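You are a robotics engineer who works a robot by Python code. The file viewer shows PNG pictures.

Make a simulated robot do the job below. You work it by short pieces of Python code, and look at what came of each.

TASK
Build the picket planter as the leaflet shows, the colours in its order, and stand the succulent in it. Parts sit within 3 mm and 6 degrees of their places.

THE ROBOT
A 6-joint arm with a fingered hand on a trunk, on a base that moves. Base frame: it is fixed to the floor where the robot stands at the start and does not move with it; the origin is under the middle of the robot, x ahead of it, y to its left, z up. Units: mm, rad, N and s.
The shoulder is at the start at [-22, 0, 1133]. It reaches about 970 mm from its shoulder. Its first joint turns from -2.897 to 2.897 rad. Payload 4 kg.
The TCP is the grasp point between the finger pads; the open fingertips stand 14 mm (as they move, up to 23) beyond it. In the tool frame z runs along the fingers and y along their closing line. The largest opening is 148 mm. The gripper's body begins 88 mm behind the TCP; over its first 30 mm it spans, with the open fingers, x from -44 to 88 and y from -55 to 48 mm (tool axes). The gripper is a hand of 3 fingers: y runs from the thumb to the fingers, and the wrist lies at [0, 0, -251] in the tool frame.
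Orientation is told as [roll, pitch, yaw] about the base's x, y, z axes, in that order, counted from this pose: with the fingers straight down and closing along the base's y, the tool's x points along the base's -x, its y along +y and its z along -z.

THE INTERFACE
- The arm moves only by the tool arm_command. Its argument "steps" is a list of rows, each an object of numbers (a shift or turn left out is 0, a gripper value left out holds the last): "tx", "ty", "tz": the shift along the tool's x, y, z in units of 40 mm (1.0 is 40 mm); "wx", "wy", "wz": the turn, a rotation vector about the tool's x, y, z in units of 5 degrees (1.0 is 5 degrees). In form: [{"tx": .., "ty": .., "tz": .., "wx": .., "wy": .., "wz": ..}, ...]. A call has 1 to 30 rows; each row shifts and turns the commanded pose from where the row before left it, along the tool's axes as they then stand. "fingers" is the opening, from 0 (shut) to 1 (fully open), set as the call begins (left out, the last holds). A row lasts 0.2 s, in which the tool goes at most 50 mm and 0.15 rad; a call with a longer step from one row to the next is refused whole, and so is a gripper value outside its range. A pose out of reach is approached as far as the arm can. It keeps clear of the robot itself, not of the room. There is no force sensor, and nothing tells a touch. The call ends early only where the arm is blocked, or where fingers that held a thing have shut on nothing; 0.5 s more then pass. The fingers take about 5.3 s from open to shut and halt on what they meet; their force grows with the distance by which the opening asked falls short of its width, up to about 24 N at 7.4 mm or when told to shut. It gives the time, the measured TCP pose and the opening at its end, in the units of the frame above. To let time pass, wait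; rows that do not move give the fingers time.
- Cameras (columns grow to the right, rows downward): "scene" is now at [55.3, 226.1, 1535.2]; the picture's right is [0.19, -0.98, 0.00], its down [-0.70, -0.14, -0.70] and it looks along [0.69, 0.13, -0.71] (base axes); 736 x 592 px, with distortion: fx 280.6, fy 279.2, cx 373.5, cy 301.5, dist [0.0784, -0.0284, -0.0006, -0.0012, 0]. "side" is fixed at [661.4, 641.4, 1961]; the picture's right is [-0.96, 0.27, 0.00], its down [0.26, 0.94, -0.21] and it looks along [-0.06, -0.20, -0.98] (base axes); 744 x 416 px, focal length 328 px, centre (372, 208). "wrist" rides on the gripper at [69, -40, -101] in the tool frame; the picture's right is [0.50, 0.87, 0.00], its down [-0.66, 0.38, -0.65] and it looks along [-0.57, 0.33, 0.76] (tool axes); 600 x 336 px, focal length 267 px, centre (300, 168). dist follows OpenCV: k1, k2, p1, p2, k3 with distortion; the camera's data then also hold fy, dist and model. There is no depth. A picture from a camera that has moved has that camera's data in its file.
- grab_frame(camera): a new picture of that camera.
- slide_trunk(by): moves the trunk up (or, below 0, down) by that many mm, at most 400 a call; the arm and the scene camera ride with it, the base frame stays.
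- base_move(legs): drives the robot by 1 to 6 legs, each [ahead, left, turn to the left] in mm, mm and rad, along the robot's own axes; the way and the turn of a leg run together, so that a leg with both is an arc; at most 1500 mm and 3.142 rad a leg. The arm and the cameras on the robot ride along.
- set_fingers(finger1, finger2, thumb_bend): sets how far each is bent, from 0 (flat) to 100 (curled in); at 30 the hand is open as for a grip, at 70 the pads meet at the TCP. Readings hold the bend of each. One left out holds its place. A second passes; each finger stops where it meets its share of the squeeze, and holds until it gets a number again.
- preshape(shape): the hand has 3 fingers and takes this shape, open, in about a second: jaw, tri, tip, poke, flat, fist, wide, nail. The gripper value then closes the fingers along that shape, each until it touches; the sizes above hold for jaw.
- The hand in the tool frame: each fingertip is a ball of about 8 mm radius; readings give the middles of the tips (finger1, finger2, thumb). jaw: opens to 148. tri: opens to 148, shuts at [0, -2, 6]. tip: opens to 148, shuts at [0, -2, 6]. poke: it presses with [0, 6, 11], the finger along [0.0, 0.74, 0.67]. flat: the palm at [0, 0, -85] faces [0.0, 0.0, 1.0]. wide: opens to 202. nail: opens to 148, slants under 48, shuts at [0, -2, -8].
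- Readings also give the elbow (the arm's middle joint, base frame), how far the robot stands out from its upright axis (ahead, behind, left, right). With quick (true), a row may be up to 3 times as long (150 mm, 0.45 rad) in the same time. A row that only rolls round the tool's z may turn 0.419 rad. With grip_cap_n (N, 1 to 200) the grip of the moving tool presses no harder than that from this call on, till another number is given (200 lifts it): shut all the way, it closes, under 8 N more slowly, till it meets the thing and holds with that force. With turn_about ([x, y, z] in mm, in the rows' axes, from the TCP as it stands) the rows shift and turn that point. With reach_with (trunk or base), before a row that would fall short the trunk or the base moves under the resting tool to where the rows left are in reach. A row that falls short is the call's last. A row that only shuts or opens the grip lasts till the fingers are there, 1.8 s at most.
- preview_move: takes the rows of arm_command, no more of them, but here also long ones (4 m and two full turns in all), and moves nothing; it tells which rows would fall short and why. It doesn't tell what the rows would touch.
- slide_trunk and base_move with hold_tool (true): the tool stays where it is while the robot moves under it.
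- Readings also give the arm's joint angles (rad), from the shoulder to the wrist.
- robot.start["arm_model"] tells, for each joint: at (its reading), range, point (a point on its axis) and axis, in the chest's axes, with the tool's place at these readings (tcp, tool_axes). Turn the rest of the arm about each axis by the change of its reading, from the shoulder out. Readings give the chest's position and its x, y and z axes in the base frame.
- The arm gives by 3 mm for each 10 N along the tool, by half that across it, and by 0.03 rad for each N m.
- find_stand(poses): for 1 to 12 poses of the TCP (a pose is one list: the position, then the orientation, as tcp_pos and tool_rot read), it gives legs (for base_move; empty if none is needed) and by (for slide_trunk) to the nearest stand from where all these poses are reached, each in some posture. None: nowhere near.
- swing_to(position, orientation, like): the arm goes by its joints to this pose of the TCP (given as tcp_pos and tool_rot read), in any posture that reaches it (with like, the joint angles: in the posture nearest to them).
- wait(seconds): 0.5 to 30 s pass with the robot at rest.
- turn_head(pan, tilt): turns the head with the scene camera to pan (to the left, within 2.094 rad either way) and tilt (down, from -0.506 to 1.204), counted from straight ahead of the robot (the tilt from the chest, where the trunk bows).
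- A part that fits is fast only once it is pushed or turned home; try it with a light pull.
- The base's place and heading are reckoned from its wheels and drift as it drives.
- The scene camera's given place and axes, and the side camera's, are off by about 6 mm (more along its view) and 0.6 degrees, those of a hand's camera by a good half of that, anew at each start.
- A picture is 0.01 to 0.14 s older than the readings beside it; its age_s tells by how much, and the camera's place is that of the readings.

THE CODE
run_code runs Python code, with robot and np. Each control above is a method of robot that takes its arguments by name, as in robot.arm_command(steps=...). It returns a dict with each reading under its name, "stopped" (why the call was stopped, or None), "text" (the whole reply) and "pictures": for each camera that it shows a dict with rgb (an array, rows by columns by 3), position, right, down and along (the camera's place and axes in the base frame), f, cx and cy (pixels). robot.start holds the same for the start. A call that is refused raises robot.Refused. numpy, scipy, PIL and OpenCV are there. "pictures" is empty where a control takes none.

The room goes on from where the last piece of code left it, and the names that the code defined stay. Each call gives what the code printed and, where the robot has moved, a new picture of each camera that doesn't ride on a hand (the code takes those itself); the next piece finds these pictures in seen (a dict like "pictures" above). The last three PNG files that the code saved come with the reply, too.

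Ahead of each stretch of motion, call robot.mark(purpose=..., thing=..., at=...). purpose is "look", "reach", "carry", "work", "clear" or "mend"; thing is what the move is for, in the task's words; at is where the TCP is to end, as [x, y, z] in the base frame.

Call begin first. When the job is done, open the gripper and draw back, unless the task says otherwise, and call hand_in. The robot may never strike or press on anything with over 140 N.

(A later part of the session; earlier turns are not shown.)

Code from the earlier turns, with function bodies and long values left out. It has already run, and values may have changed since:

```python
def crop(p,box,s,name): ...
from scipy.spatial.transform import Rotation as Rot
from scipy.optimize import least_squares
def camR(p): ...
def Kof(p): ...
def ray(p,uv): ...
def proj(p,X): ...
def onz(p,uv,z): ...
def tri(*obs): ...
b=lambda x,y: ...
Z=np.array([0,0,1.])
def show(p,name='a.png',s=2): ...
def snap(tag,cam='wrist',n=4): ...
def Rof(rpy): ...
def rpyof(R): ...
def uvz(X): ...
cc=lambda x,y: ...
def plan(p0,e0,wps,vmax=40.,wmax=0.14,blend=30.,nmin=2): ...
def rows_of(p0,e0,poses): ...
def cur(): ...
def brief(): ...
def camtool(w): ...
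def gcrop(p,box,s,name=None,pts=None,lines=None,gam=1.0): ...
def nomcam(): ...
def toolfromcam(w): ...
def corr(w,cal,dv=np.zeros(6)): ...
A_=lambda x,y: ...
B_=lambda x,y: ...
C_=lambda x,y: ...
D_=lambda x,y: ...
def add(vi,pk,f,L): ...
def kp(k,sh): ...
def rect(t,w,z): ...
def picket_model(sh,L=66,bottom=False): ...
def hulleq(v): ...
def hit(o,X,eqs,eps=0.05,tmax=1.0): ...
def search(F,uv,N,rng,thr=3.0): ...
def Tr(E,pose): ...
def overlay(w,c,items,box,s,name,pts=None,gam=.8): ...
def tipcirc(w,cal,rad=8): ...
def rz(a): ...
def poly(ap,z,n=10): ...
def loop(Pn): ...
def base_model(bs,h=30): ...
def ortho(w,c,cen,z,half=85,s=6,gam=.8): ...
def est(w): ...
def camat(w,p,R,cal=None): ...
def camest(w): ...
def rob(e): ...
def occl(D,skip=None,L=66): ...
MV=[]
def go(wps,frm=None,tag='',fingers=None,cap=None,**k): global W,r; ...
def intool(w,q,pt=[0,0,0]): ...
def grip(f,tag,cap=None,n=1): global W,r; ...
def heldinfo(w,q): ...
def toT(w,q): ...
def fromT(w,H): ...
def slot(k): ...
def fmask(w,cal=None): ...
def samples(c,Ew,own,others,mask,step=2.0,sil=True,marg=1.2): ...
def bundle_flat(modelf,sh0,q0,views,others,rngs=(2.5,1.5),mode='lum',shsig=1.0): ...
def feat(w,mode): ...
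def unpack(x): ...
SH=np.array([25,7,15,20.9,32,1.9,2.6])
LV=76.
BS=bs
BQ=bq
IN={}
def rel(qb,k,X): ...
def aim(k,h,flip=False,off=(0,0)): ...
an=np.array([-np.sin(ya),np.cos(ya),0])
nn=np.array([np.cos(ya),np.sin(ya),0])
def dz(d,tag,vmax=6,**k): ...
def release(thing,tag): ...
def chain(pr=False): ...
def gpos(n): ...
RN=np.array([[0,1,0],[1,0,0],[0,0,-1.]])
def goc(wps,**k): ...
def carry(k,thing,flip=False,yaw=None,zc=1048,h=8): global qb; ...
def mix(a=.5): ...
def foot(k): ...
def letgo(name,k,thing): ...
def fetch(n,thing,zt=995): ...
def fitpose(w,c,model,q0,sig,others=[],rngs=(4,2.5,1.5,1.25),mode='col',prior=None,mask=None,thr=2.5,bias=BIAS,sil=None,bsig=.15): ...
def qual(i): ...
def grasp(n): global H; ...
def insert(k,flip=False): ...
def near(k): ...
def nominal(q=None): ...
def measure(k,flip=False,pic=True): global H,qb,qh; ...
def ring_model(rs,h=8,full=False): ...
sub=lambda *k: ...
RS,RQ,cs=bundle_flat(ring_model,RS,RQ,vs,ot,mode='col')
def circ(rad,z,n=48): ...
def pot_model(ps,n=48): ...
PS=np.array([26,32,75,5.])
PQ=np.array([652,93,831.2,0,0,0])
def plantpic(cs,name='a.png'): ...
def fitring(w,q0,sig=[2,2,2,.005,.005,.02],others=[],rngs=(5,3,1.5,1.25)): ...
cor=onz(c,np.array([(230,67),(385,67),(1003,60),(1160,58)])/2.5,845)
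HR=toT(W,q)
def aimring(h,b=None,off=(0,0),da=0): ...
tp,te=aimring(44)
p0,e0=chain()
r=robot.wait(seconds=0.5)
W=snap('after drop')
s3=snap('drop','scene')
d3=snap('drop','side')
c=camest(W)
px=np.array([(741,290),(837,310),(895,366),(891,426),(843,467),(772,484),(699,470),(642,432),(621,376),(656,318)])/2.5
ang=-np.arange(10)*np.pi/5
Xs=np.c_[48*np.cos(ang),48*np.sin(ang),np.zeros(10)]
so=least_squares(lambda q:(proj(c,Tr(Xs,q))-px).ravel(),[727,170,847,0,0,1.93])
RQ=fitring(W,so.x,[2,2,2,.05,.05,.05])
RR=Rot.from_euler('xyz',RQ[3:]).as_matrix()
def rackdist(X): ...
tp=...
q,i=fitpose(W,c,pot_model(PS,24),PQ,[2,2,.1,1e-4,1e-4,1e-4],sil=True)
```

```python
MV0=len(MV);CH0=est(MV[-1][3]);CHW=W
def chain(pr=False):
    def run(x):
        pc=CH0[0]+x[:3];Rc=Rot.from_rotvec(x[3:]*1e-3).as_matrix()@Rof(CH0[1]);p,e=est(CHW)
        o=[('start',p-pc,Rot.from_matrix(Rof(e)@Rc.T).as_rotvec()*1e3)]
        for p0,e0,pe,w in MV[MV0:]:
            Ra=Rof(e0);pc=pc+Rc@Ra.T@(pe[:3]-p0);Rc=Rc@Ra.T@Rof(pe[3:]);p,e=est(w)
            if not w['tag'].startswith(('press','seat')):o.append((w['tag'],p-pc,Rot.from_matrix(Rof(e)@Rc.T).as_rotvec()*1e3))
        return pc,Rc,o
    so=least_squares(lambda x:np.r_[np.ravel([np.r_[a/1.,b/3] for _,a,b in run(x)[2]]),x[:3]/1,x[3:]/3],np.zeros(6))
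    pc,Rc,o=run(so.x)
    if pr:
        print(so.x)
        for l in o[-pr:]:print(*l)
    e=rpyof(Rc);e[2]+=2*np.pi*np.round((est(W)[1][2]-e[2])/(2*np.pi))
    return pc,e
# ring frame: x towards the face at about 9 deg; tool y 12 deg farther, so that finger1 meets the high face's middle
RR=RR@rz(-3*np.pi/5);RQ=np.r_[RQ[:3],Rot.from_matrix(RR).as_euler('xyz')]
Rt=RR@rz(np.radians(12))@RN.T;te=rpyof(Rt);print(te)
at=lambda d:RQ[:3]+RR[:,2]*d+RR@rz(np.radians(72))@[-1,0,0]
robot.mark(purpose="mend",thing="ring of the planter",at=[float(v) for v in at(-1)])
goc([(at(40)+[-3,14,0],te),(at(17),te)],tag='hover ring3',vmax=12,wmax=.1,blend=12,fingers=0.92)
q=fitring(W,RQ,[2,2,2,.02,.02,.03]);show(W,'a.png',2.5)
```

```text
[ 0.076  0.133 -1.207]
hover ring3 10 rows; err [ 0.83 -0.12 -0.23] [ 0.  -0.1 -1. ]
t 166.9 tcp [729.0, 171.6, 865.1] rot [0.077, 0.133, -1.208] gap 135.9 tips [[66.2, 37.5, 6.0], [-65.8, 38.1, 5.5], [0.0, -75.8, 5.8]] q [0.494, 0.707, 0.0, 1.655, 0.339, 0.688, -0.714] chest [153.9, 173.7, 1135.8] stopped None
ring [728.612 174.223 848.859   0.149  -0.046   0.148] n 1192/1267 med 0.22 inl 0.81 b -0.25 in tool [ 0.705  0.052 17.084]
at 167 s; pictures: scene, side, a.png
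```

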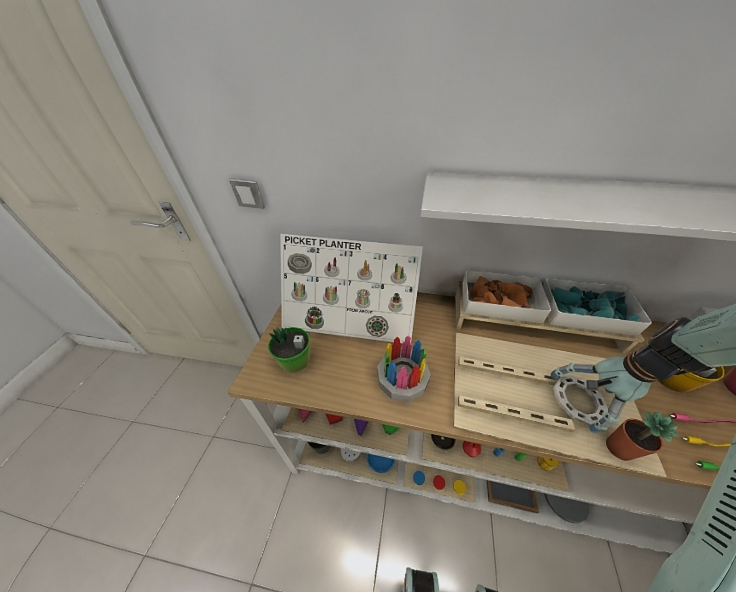

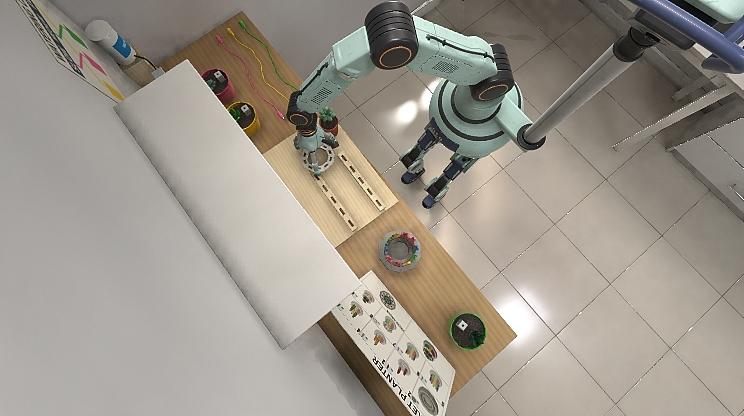

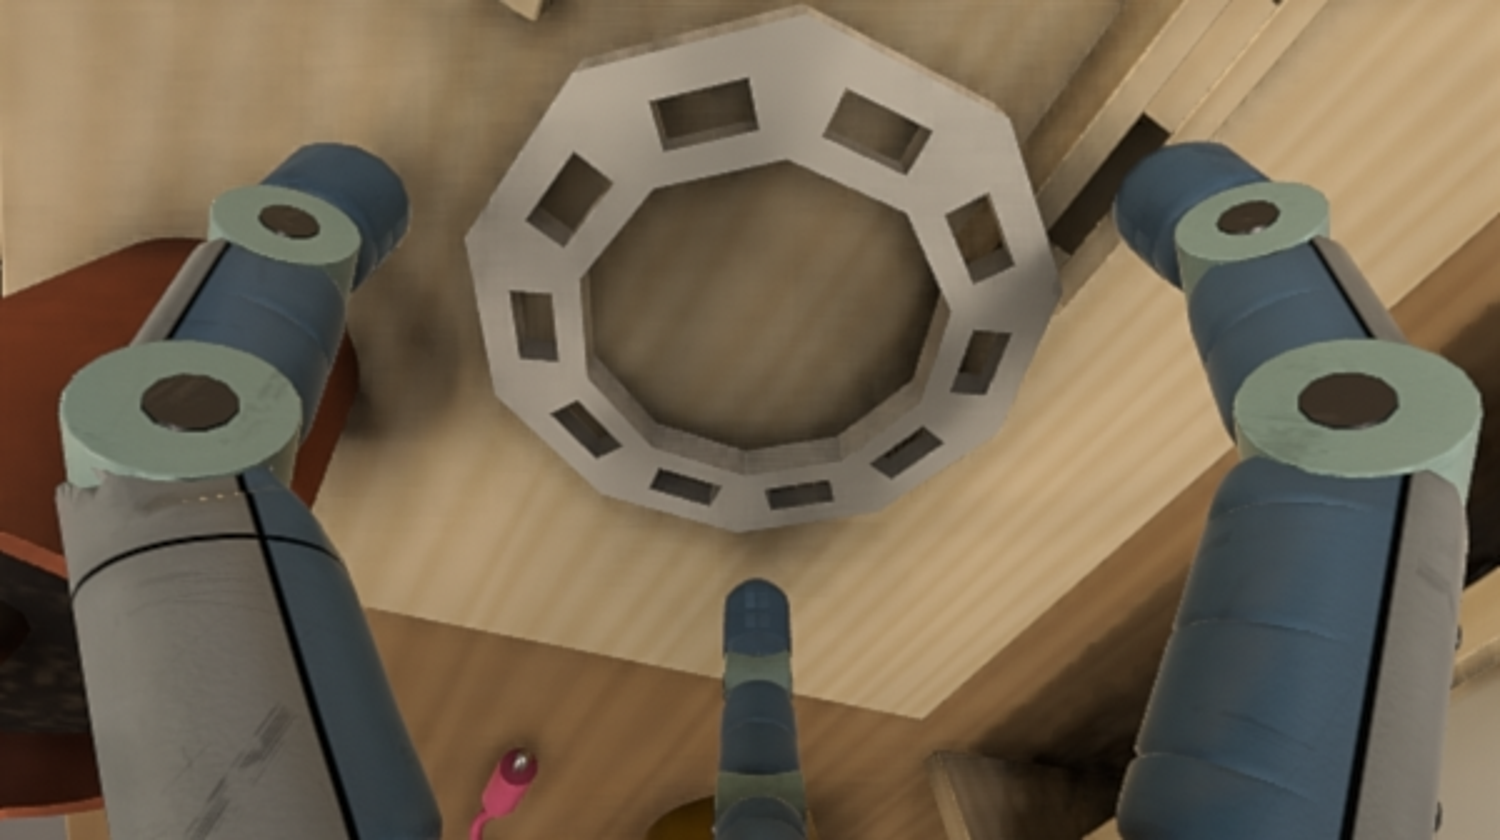

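```python
def along(d,tag,vmax=7,**k):
    p0,e0=chain();return go([(p0+Rof(e0)[:,2]*d,e0)],frm=(p0,e0),tag=tag,vmax=vmax,**k)
def ringtool(q):
    t,R=toT(W,q);return 'ring in tool %s tilt %s'%(t.round(2),(-R[:2,2]*1e3).round())
along(19.3,'seat fingers2')
q=fitring(W,q,[2,2,2,.02,.02,.03],rngs=(7,5,3,1.5,1.25));print(ringtool(q));show(W,'a.png',2.5)
```

```text
seat fingers2 5 rows; err [ 0.93 -0.12  0.9 ] [ 2.5 -2.5 -1.7]
t 168.1 tcp [729.4, 173.7, 847.1] rot [0.079, 0.131, -1.209] gap 135.8 tips [[66.2, 37.5, 6.0], [-65.8, 38.1, 5.5], [0.0, -75.8, 5.8]] q [0.487, 0.742, 0.0, 1.653, 0.349, 0.653, -0.721] chest [153.6, 173.8, 1135.9] stopped None
ring [729.055 174.408 848.892   0.15   -0.047   0.146] n 1331/1382 med 0.21 inl 0.78 b -0.29 in tool [ 0.749  0.124 -1.171]
ring in tool [ 0.75  0.12 -1.17] tilt [ 6. -2.]
at 168 s; pictures: scene, side, a.png
```

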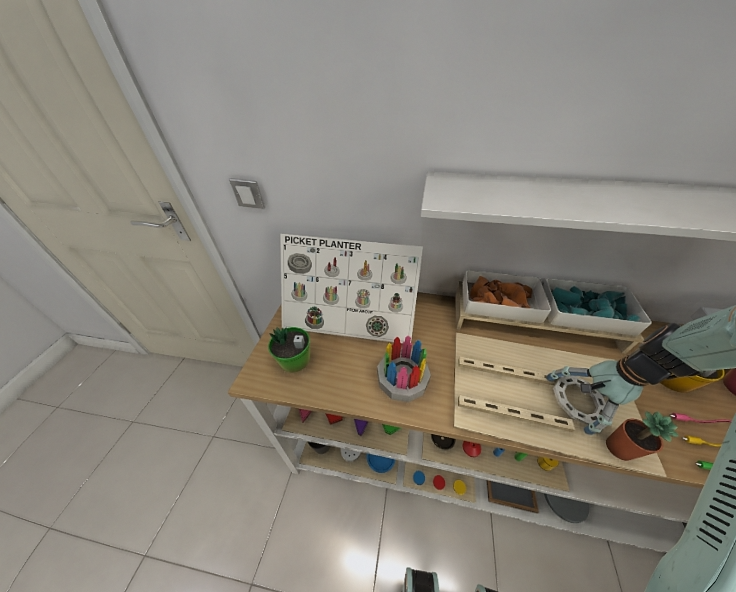

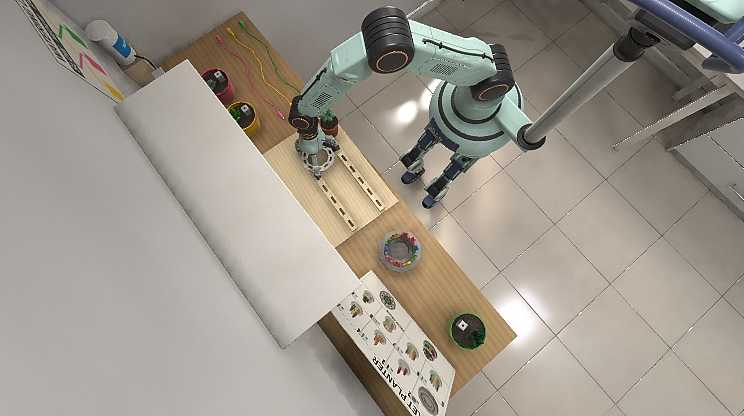

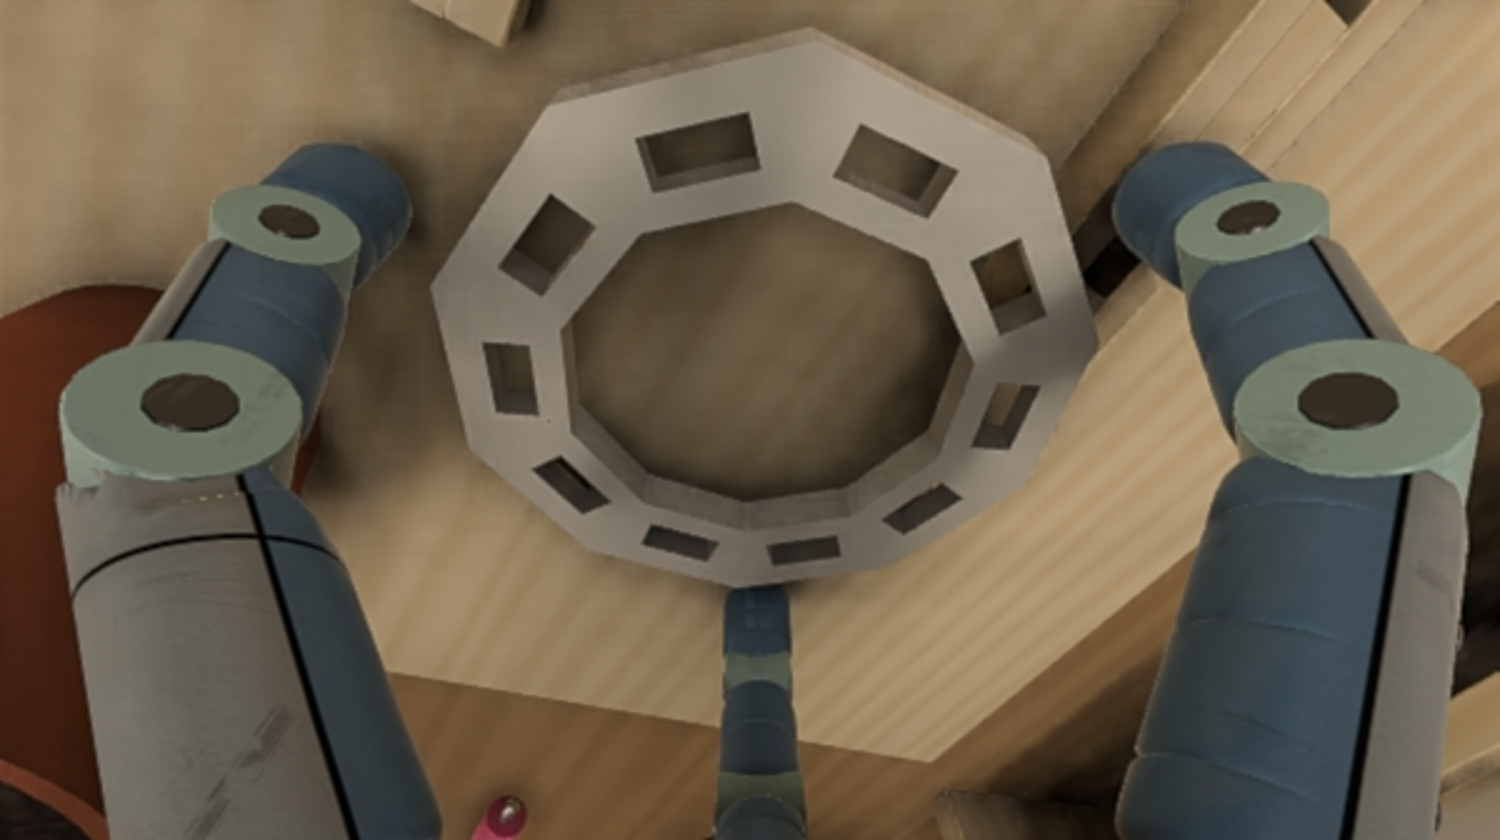

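```python
grip(0.6,'grip ring2',cap=18,n=2)
q=fitring(W,q,[2,2,2,.02,.02,.03]);print(ringtool(q));show(W,'a.png',2.5);HR=toT(W,q)
assert abs(HR[0][2]+1)<2.2 and r['finger_gap']>114
p0,e0=chain()
go([(p0+[-1,6,16],e0*[.6,.6,1])],frm=(p0,e0),tag='lift ring2',vmax=8)
q=fitring(W,fromT(W,HR),[2,2,2,.02,.02,.03]);HR=toT(W,q);print(ringtool(q));show(W,'b.png',2.5)
```

```text
t 169.4 tcp [729.0, 174.4, 848.9] rot [0.077, 0.133, -1.208] gap 114.6 tips [[56.7, 30.2, 5.7], [-55.7, 31.9, 6.0], [0.1, -66.0, 7.0]] q [0.487, 0.742, 0.0, 1.651, 0.353, 0.658, -0.723] chest [153.6, 173.9, 1135.8] stopped None
ring [728.329 173.63  849.31    0.148  -0.059   0.15 ] n 1284/1330 med 0.22 inl 0.77 b -0.31 in tool [ 0.08  -1.156 -1.155]
ring in tool [ 0.08 -1.16 -1.16] tilt [-0. 11.]
lift ring2 4 rows; err [ 1.48 -0.52 -1.02] [ 4.7 -0.2  1.1]
t 170.5 tcp [728.9, 180.3, 861.8] rot [0.05, 0.08, -1.206] gap 114.1 tips [[54.6, 31.4, 5.7], [-57.6, 31.3, 5.1], [-0.3, -67.3, 6.9]] q [0.452, 0.707, 0.0, 1.658, 0.243, 0.663, -0.604] chest [153.8, 173.9, 1135.8] stopped None
ring [727.2   178.353 862.518   0.091  -0.045   0.15 ] n 1205/1330 med 0.22 inl 0.76 b -0.35 in tool [-0.39  -1.82  -0.941]
ring in tool [-0.39 -1.82 -0.94] tilt [-0. 13.]
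at 171 s; pictures: scene, side, a.png, b.png
```

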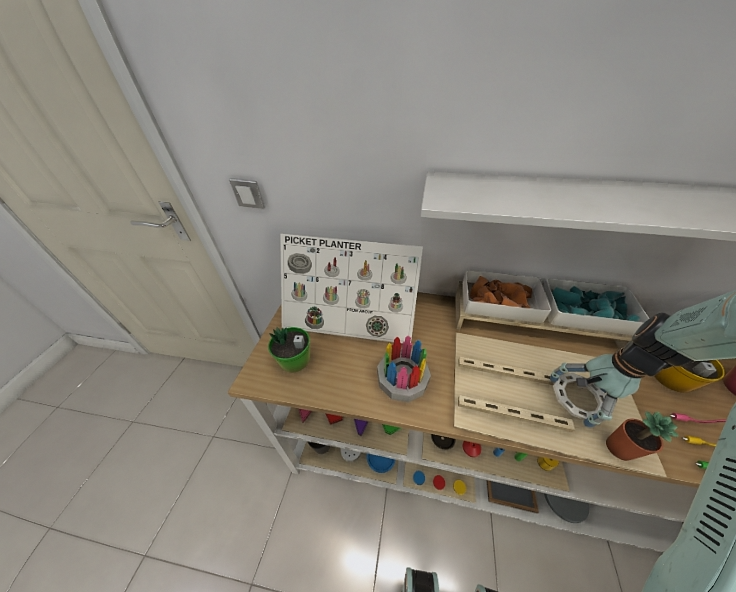

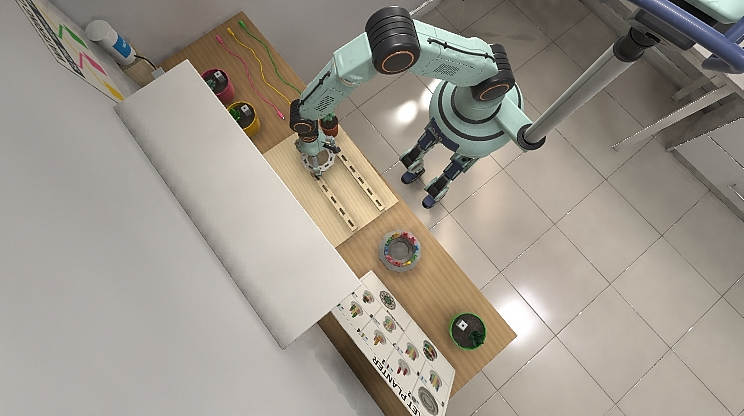

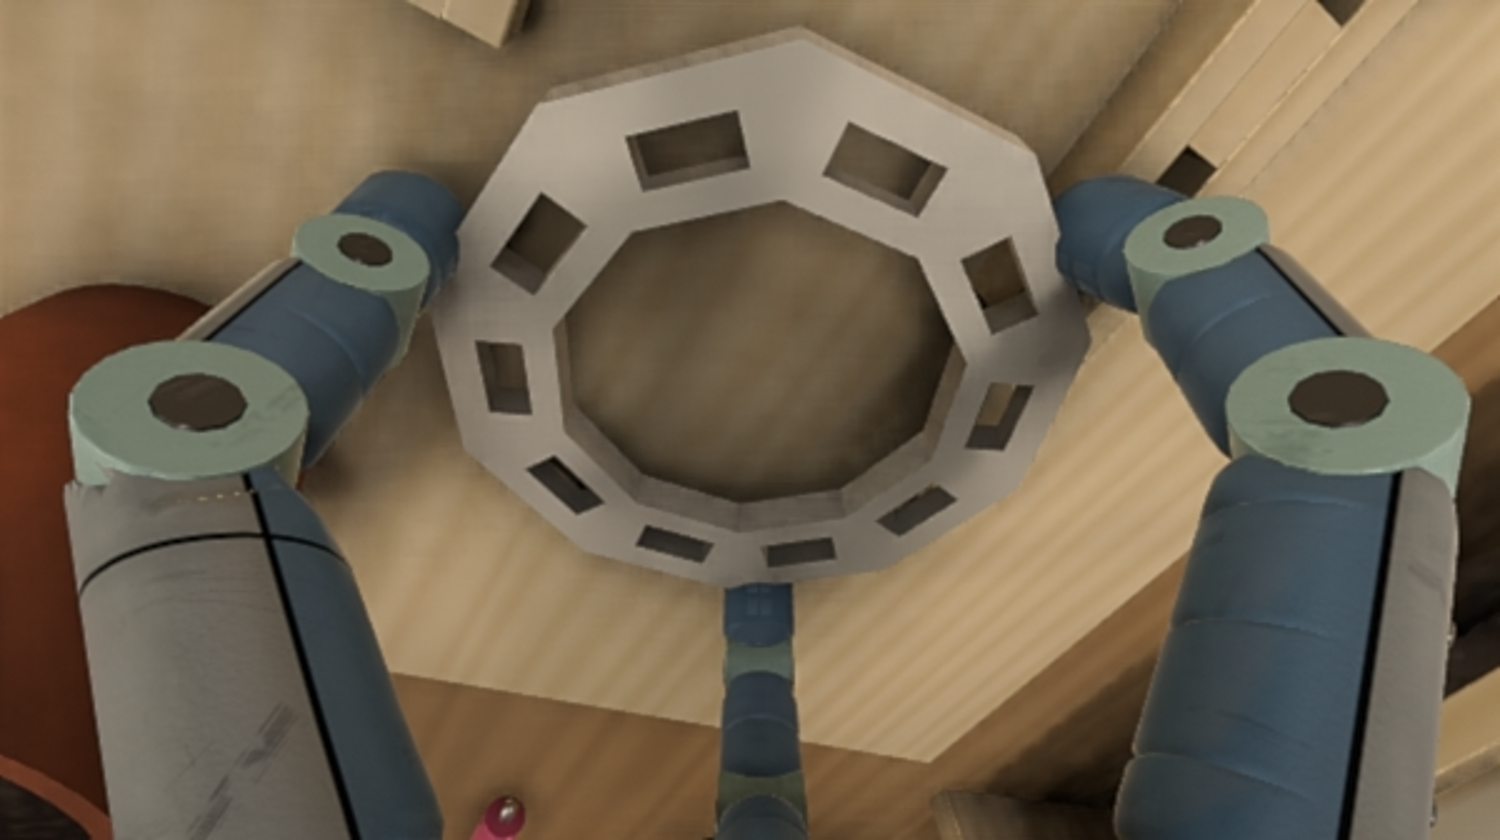

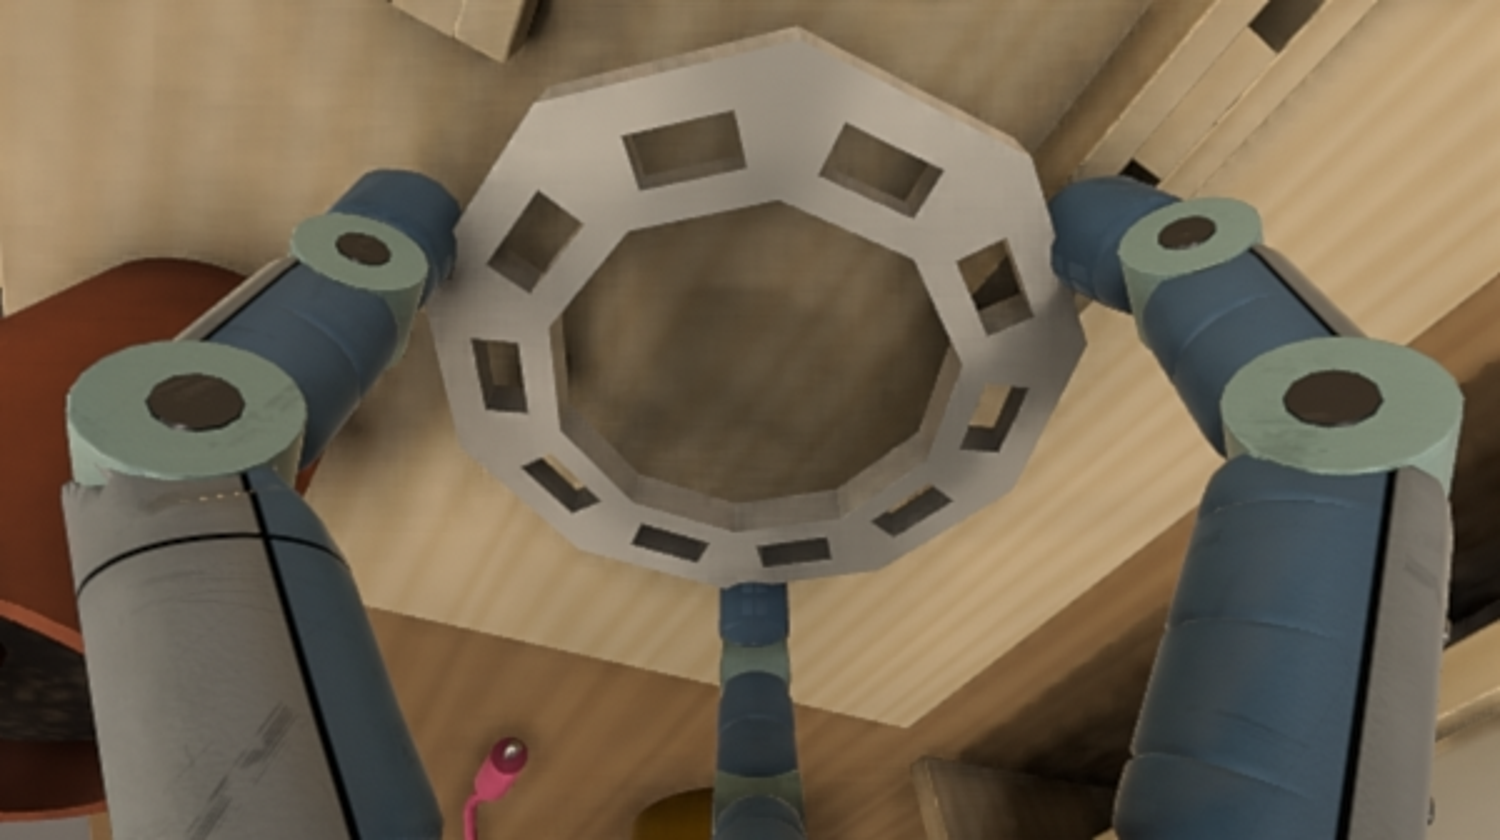

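```python
def aimring(h,b=None,off=(0,0),da=0):
    b=BQ if b is None else b
    R=rz(b[5]-np.pi/5+da)@HR[1].T;return b[:3]+[off[0],off[1],62.5+9+h]-R@HR[0],rpyof(R)
tp,te=aimring(42)
robot.mark(purpose="carry",thing="ring of the planter",at=[float(tp[0]),float(tp[1]),float(tp[2]-42)])
goc([([675,292,905],te)],tag='ring mid',vmax=18)
q=fitring(W,fromT(W,HR),[2,2,2,.02,.02,.03]);HR=toT(W,q);print(ringtool(q))
assert abs(HR[0][2]+1)<1 and r['finger_gap']>112
tp,te=aimring(42)
goc([([595,470,985],te),(np.r_[tp[:2],985],te),(tp,te)],tag='ring above',blend=[40,10],vmax=24)
q=fitring(W,fromT(W,HR),[2,2,2,.02,.02,.03]);HR=toT(W,q);print(ringtool(q))
overlay(W,camest(W),[(*ring_model(RS,9,True),q),(*base_model(BS),BQ)]+[(*picket_model(SH,LV),v) for v in IN.values()],(130,0,470,240),4.5,'a.png');gcrop(W,(130,0,470,240),4.5,'b.png');
```

```text
ring mid 9 rows; err [-0.   -0.21 -1.07] [-1.2 -4.3 -1.5]
t 172.8 tcp [675.5, 291.9, 903.5] rot [-0.014, -0.004, -0.964] gap 114.0 tips [[55.4, 29.6, 5.6], [-57.0, 30.2, 6.5], [0.2, -68.1, 7.0]] q [0.183, 0.55, 0.0, 1.798, 0.023, 0.682, -0.405] chest [153.8, 173.8, 1135.8] stopped None
ring [673.13  289.924 904.951  -0.006   0.003   0.396] n 1191/1334 med 0.25 inl 0.73 b -0.43 in tool [-0.473 -2.612 -0.988]
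ring in tool [-0.47 -2.61 -0.99] tilt [-1. 10.]
ring above 17 rows; err [-0.72  0.24 -0.99] [-4.1  1.5 -0.4]
t 176.7 tcp [543.0, 582.1, 967.7] rot [-0.014, 0.002, -0.964] gap 114.2 tips [[55.0, 26.4, 7.2], [-57.6, 28.3, 6.5], [-0.3, -70.2, 6.0]] q [-0.443, 0.518, 0.0, 1.639, -0.063, 0.887, 0.274] chest [153.9, 173.7, 1135.8] stopped None
ring [539.186 578.779 968.773  -0.      0.006   0.396] n 1271/1348 med 0.20 inl 0.75 b -0.25 in tool [-0.567 -4.898 -0.785]
ring in tool [-0.57 -4.9  -0.79] tilt [-2.  8.]
at 177 s; pictures: scene, side, a.png, b.png
```

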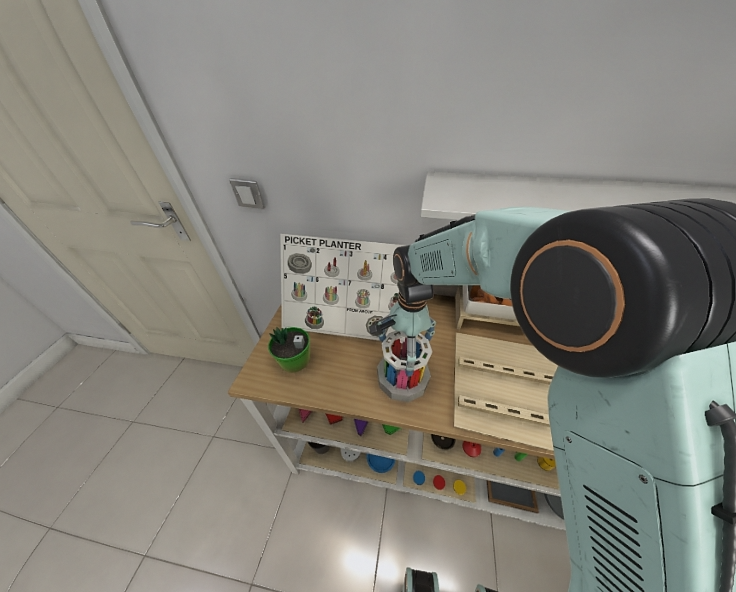

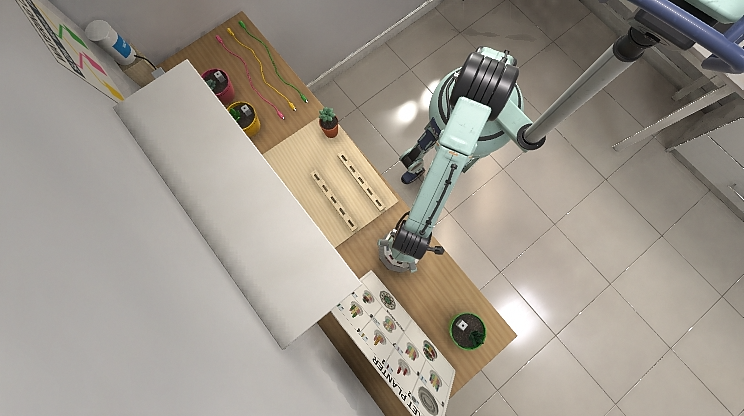

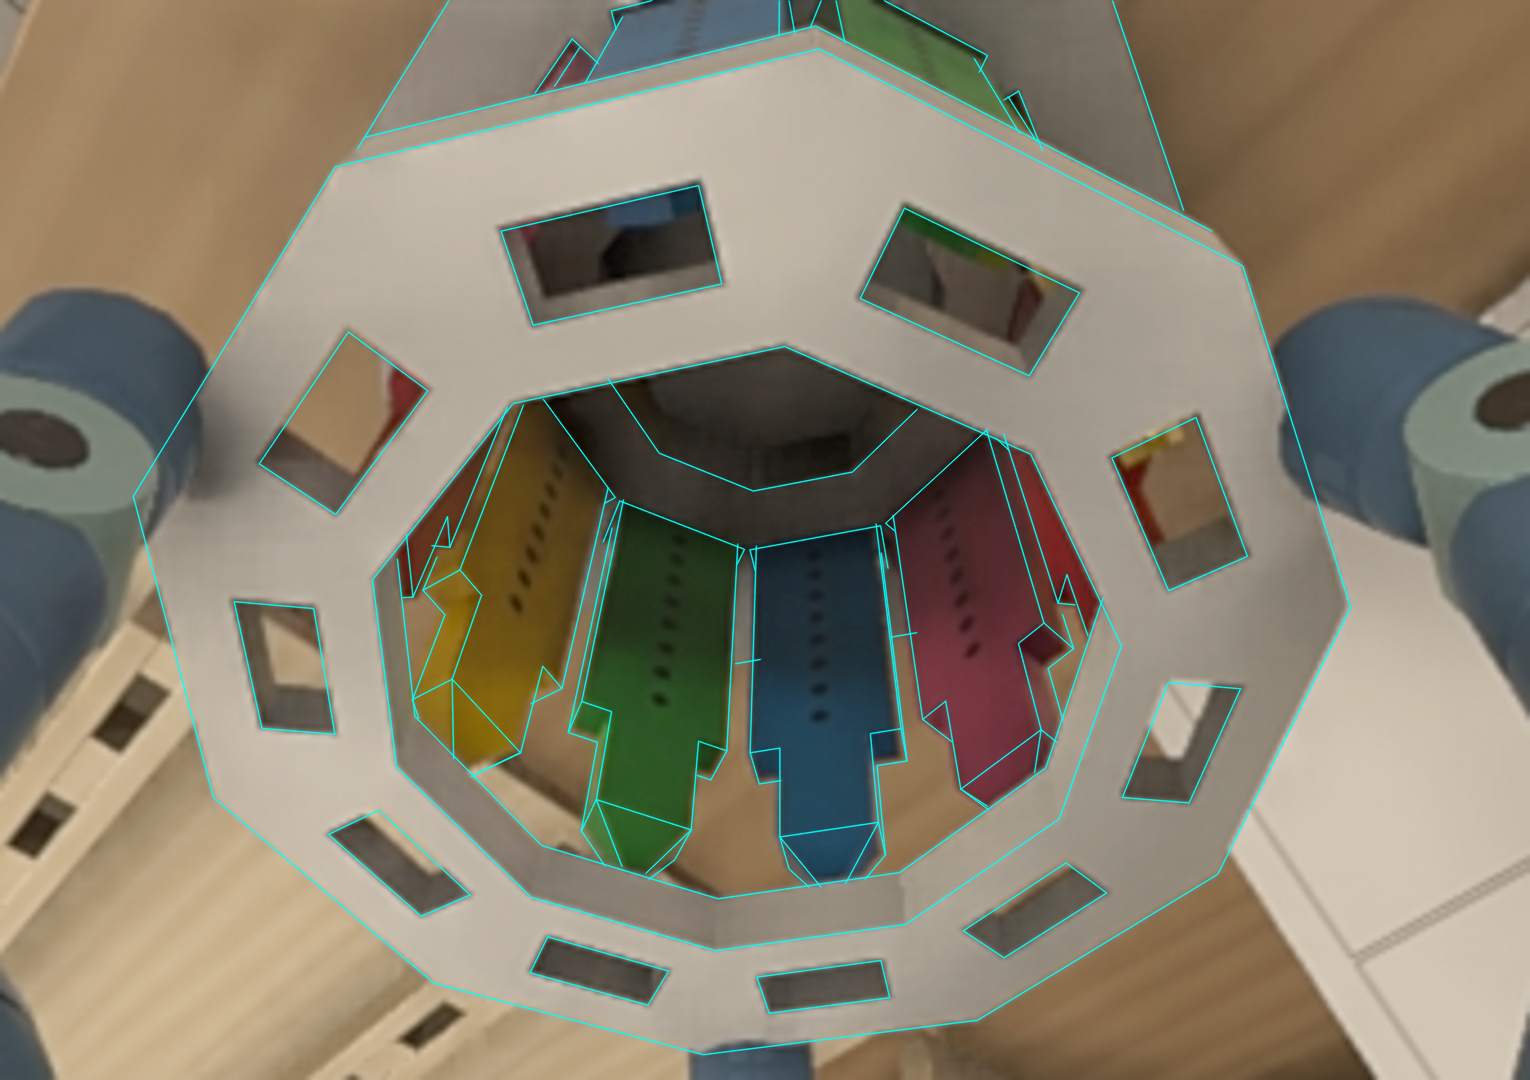

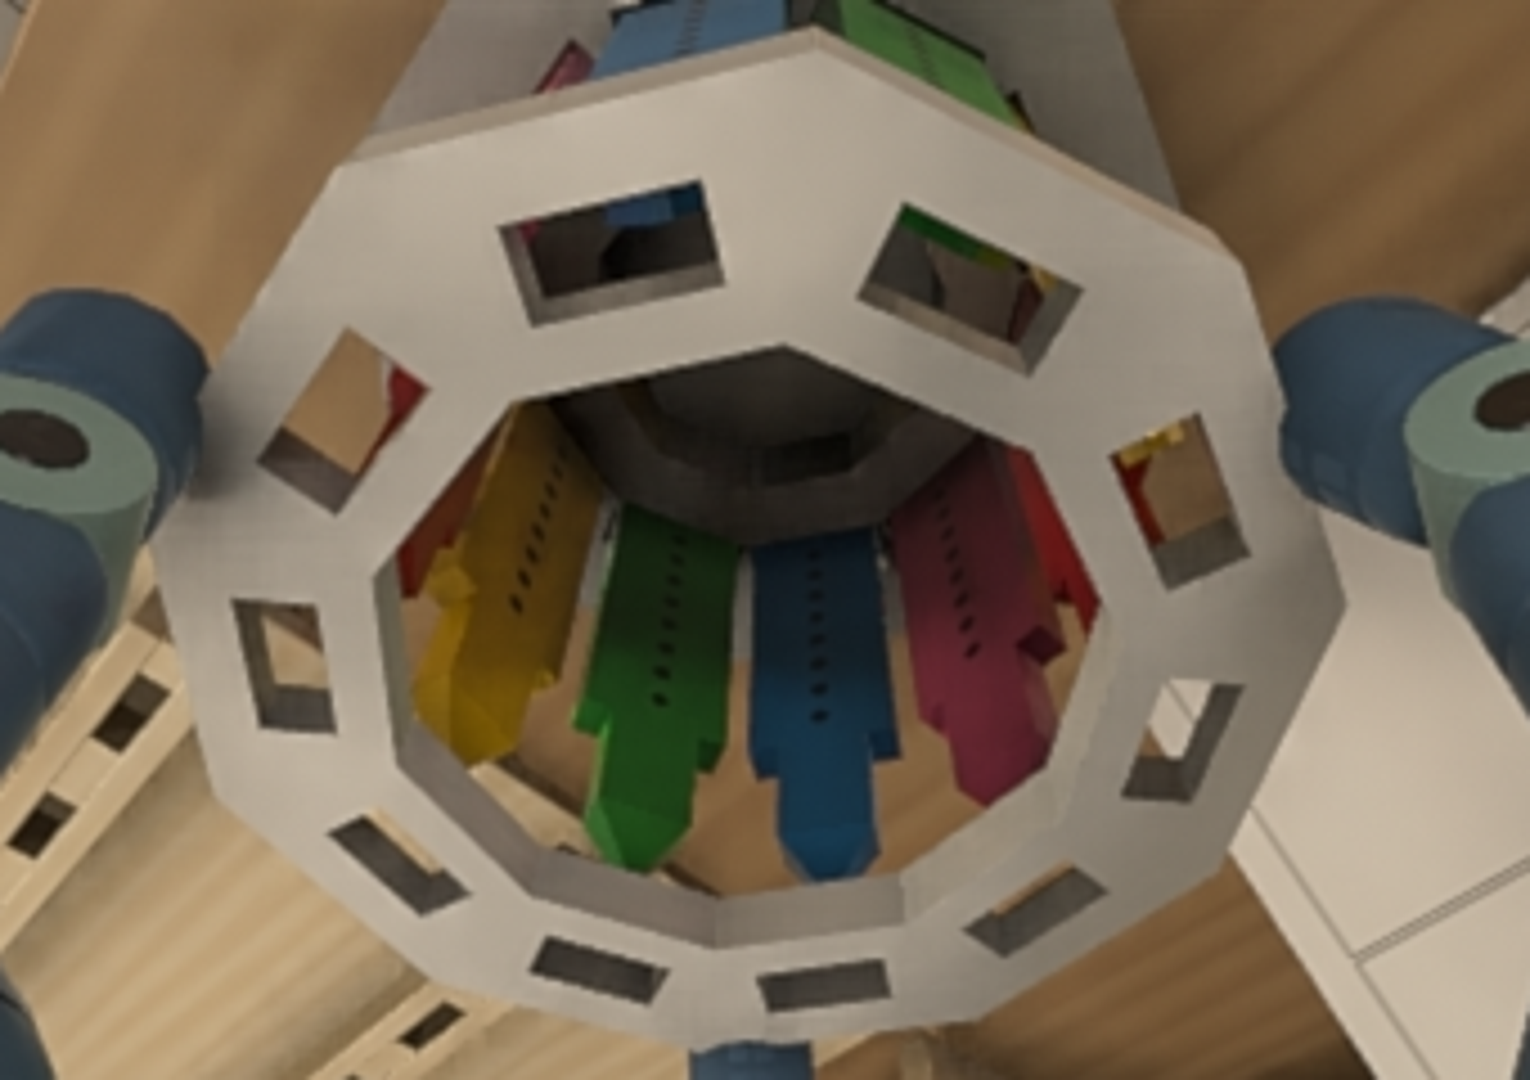

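```python
def fence_model():
    E,parts=picket_model(SH,61);EE=[np.array(loop(poly(BS[0],0)))];PP=[np.r_[poly(BS[0],0),poly(BS[0],-30)]]
    for k in range(10):
        a=k*np.pi/5;q=np.r_[rz(a)@[BS[2],0,62.5],0,0,a];EE.append(Tr(E,q));PP+=[Tr(p,q) for p in parts]
    return np.concatenate(EE),PP
FEN=fence_model()
def mring(pic=True):
    global HR,qf,qr
    qr=fitring(W,fromT(W,HR),[2,2,2,.02,.02,.03]);HR=toT(W,qr);print(ringtool(qr))
    oc=[hulleq(Tr(p,qr)) for p in ring_model(RS,9)[1]]
    qf,i=fitpose(W,camest(W),FEN,BQ,[2,2,.5,.001,.001,.02],oc,sil=True,rngs=(3,2,1.5),bias=-.1)
    print('fence',qf,qual(i));print('ring - place',qr[:3]-qf[:3]-[0,0,71.5],'rot',((qr[3:]-qf[3:]+[0,0,np.pi/5])*1e3).round())
    if pic:gcrop(W,(130,0,470,260),4.2,'a.png',gam=.8)
W=snap('ring above again');mring(False)
dr=-Rof(est(W)[1])[:2,1]*0.55   # creep per second, base frame
go([aimring(36,qf,off=-dr*.7),aimring(26,qf,off=-dr*1.0)],frm=mix(.7),tag='ring on tips',vmax=6,blend=2)
mring()
```

```text
ring [539.185 578.778 968.775  -0.      0.006   0.396] n 1280/1348 med 0.20 inl 0.75 b -0.25 in tool [-0.567 -4.899 -0.787]
ring in tool [-0.57 -4.9  -0.79] tilt [-2.  8.]
fence [541.68  579.738 855.962   0.     -0.      1.017] n 272/286 med 0.21 inl 0.77 b -0.20
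ring - place [-2.495 -0.959 41.313] rot [-1.  6.  7.]
ring on tips 5 rows; err [ 0.96 -0.12 -0.38] [ 2.6 -0.9 -2.3]
t 178.0 tcp [546.9, 583.4, 952.5] rot [-0.005, 0.0, -0.974] gap 114.0 tips [[55.0, 26.4, 7.2], [-57.6, 28.3, 6.5], [-0.3, -70.2, 6.0]] q [-0.44, 0.545, 0.0, 1.644, -0.066, 0.845, 0.283] chest [153.8, 173.9, 1135.8] stopped None
ring [543.154 580.043 953.108  -0.001  -0.      0.386] n 1277/1350 med 0.19 inl 0.79 b -0.24 in tool [-0.523 -4.787 -0.823]
ring in tool [-0.52 -4.79 -0.82] tilt [-2.  5.]
fence [542.639 579.301 856.076   0.     -0.      1.018] n 216/229 med 0.19 inl 0.75 b -0.22
ring - place [ 0.515  0.742 25.533] rot [-2. -0. -3.]
at 178 s; pictures: scene, side, a.png
```

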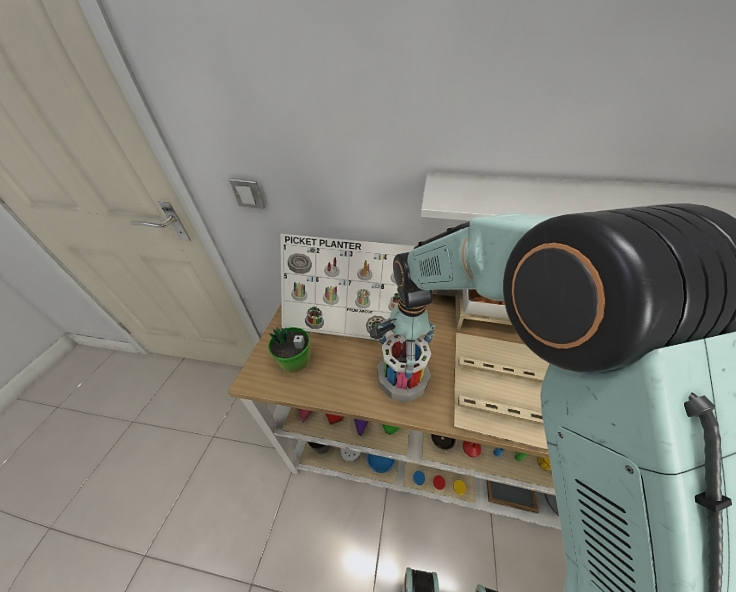

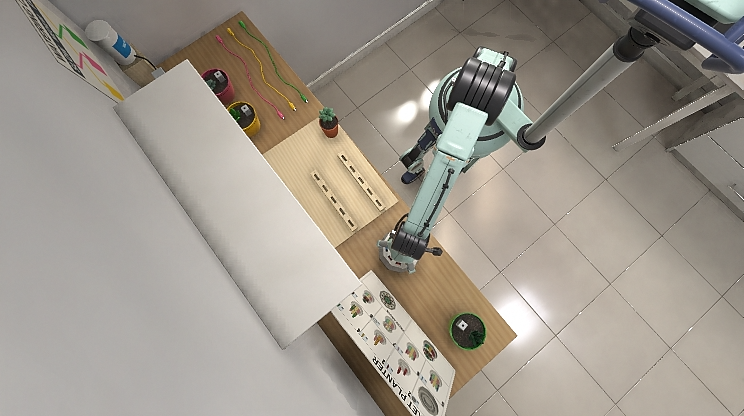

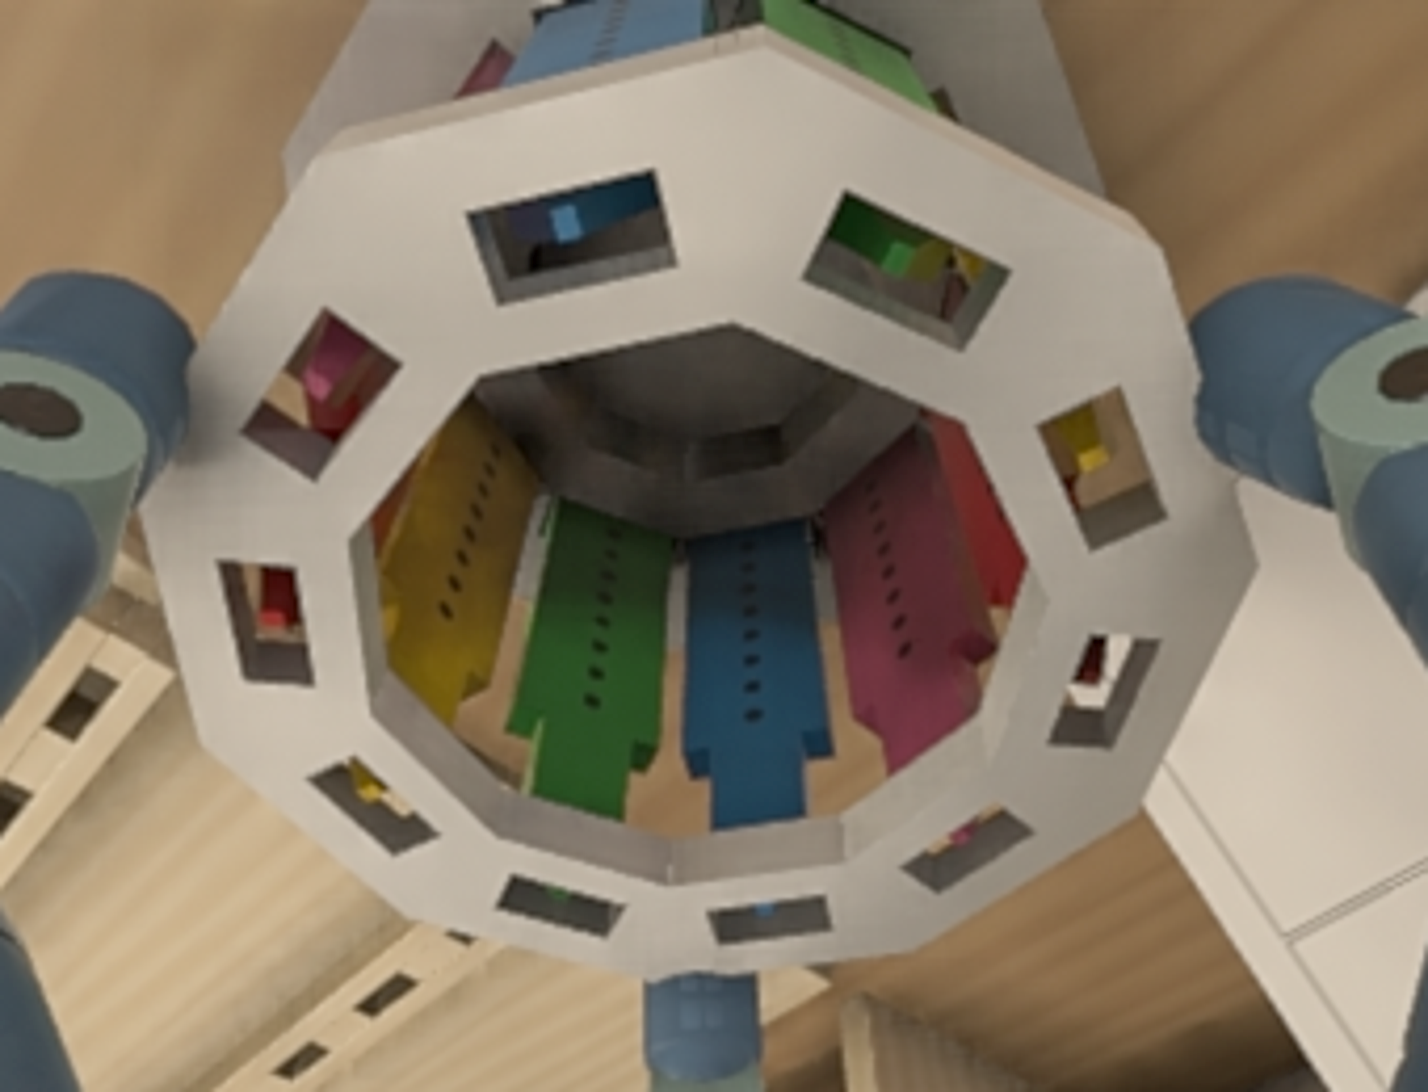

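```python
p0,e0=chain();e1=e0+[0,0,.005]
robot.mark(purpose="work",thing="ring of the planter",at=[float(p0[0]),float(p0[1]),float(p0[2]-26)])
go([(p0+[-.5,-.6,-3],e1),(p0+[-.6,-.6,-14],e1)],frm=(p0,e0),tag='seat ring1',vmax=5,blend=1);mring()
h=qr[2]-qf[2]-71.5;assert h<13.5 and abs(HR[0][2]+.8)<1
p0,e0=chain();go([(p0+[0,0,-h-2],e0)],frm=(p0,e0),tag='seat ring2',vmax=5);mring()
```

```text
seat ring1 5 rows; err [-0.09  0.08  0.29] [0.3 1.  1.4]
t 179.3 tcp [546.2, 583.0, 939.5] rot [-0.006, 0.001, -0.965] gap 113.9 tips [[54.9, 25.1, 7.7], [-57.6, 28.3, 6.5], [-0.5, -71.1, 6.0]] q [-0.438, 0.564, 0.0, 1.656, -0.068, 0.813, 0.276] chest [153.9, 173.8, 1135.8] stopped None
ring [541.452 579.517 939.726  -0.002   0.003   0.402] n 1095/1355 med 0.23 inl 0.76 b -0.14 in tool [-0.314 -5.227 -0.678]
ring in tool [-0.31 -5.23 -0.68] tilt [-3.  3.]
fence [542.197 579.667 856.708   0.001  -0.      1.018] n 334/345 med 0.24 inl 0.74 b -0.13
ring - place [-0.745 -0.15  11.519] rot [-2.  3. 12.]
seat ring2 5 rows; err [-0.12  0.31  2.43] [2.4 0.8 1.6]
t 180.5 tcp [545.2, 582.8, 927.4] rot [-0.005, 0.001, -0.965] gap 114.0 tips [[55.2, 26.9, 6.5], [-57.6, 28.3, 6.5], [-0.5, -71.1, 6.0]] q [-0.438, 0.583, 0.0, 1.66, -0.07, 0.789, 0.278] chest [153.7, 173.7, 1135.9] stopped None
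ring [541.487 579.795 928.44   -0.003   0.001   0.396] n 960/1358 med 0.25 inl 0.74 b -0.10 in tool [-0.309 -5.156 -0.787]
ring in tool [-0.31 -5.16 -0.79] tilt [-4.  3.]
fence [542.144 579.851 857.036  -0.001   0.      1.014] n 467/525 med 0.24 inl 0.70 b -0.09
ring - place [-0.657 -0.056 -0.096] rot [-2.  1. 11.]
at 181 s; pictures: scene, side, a.png
```

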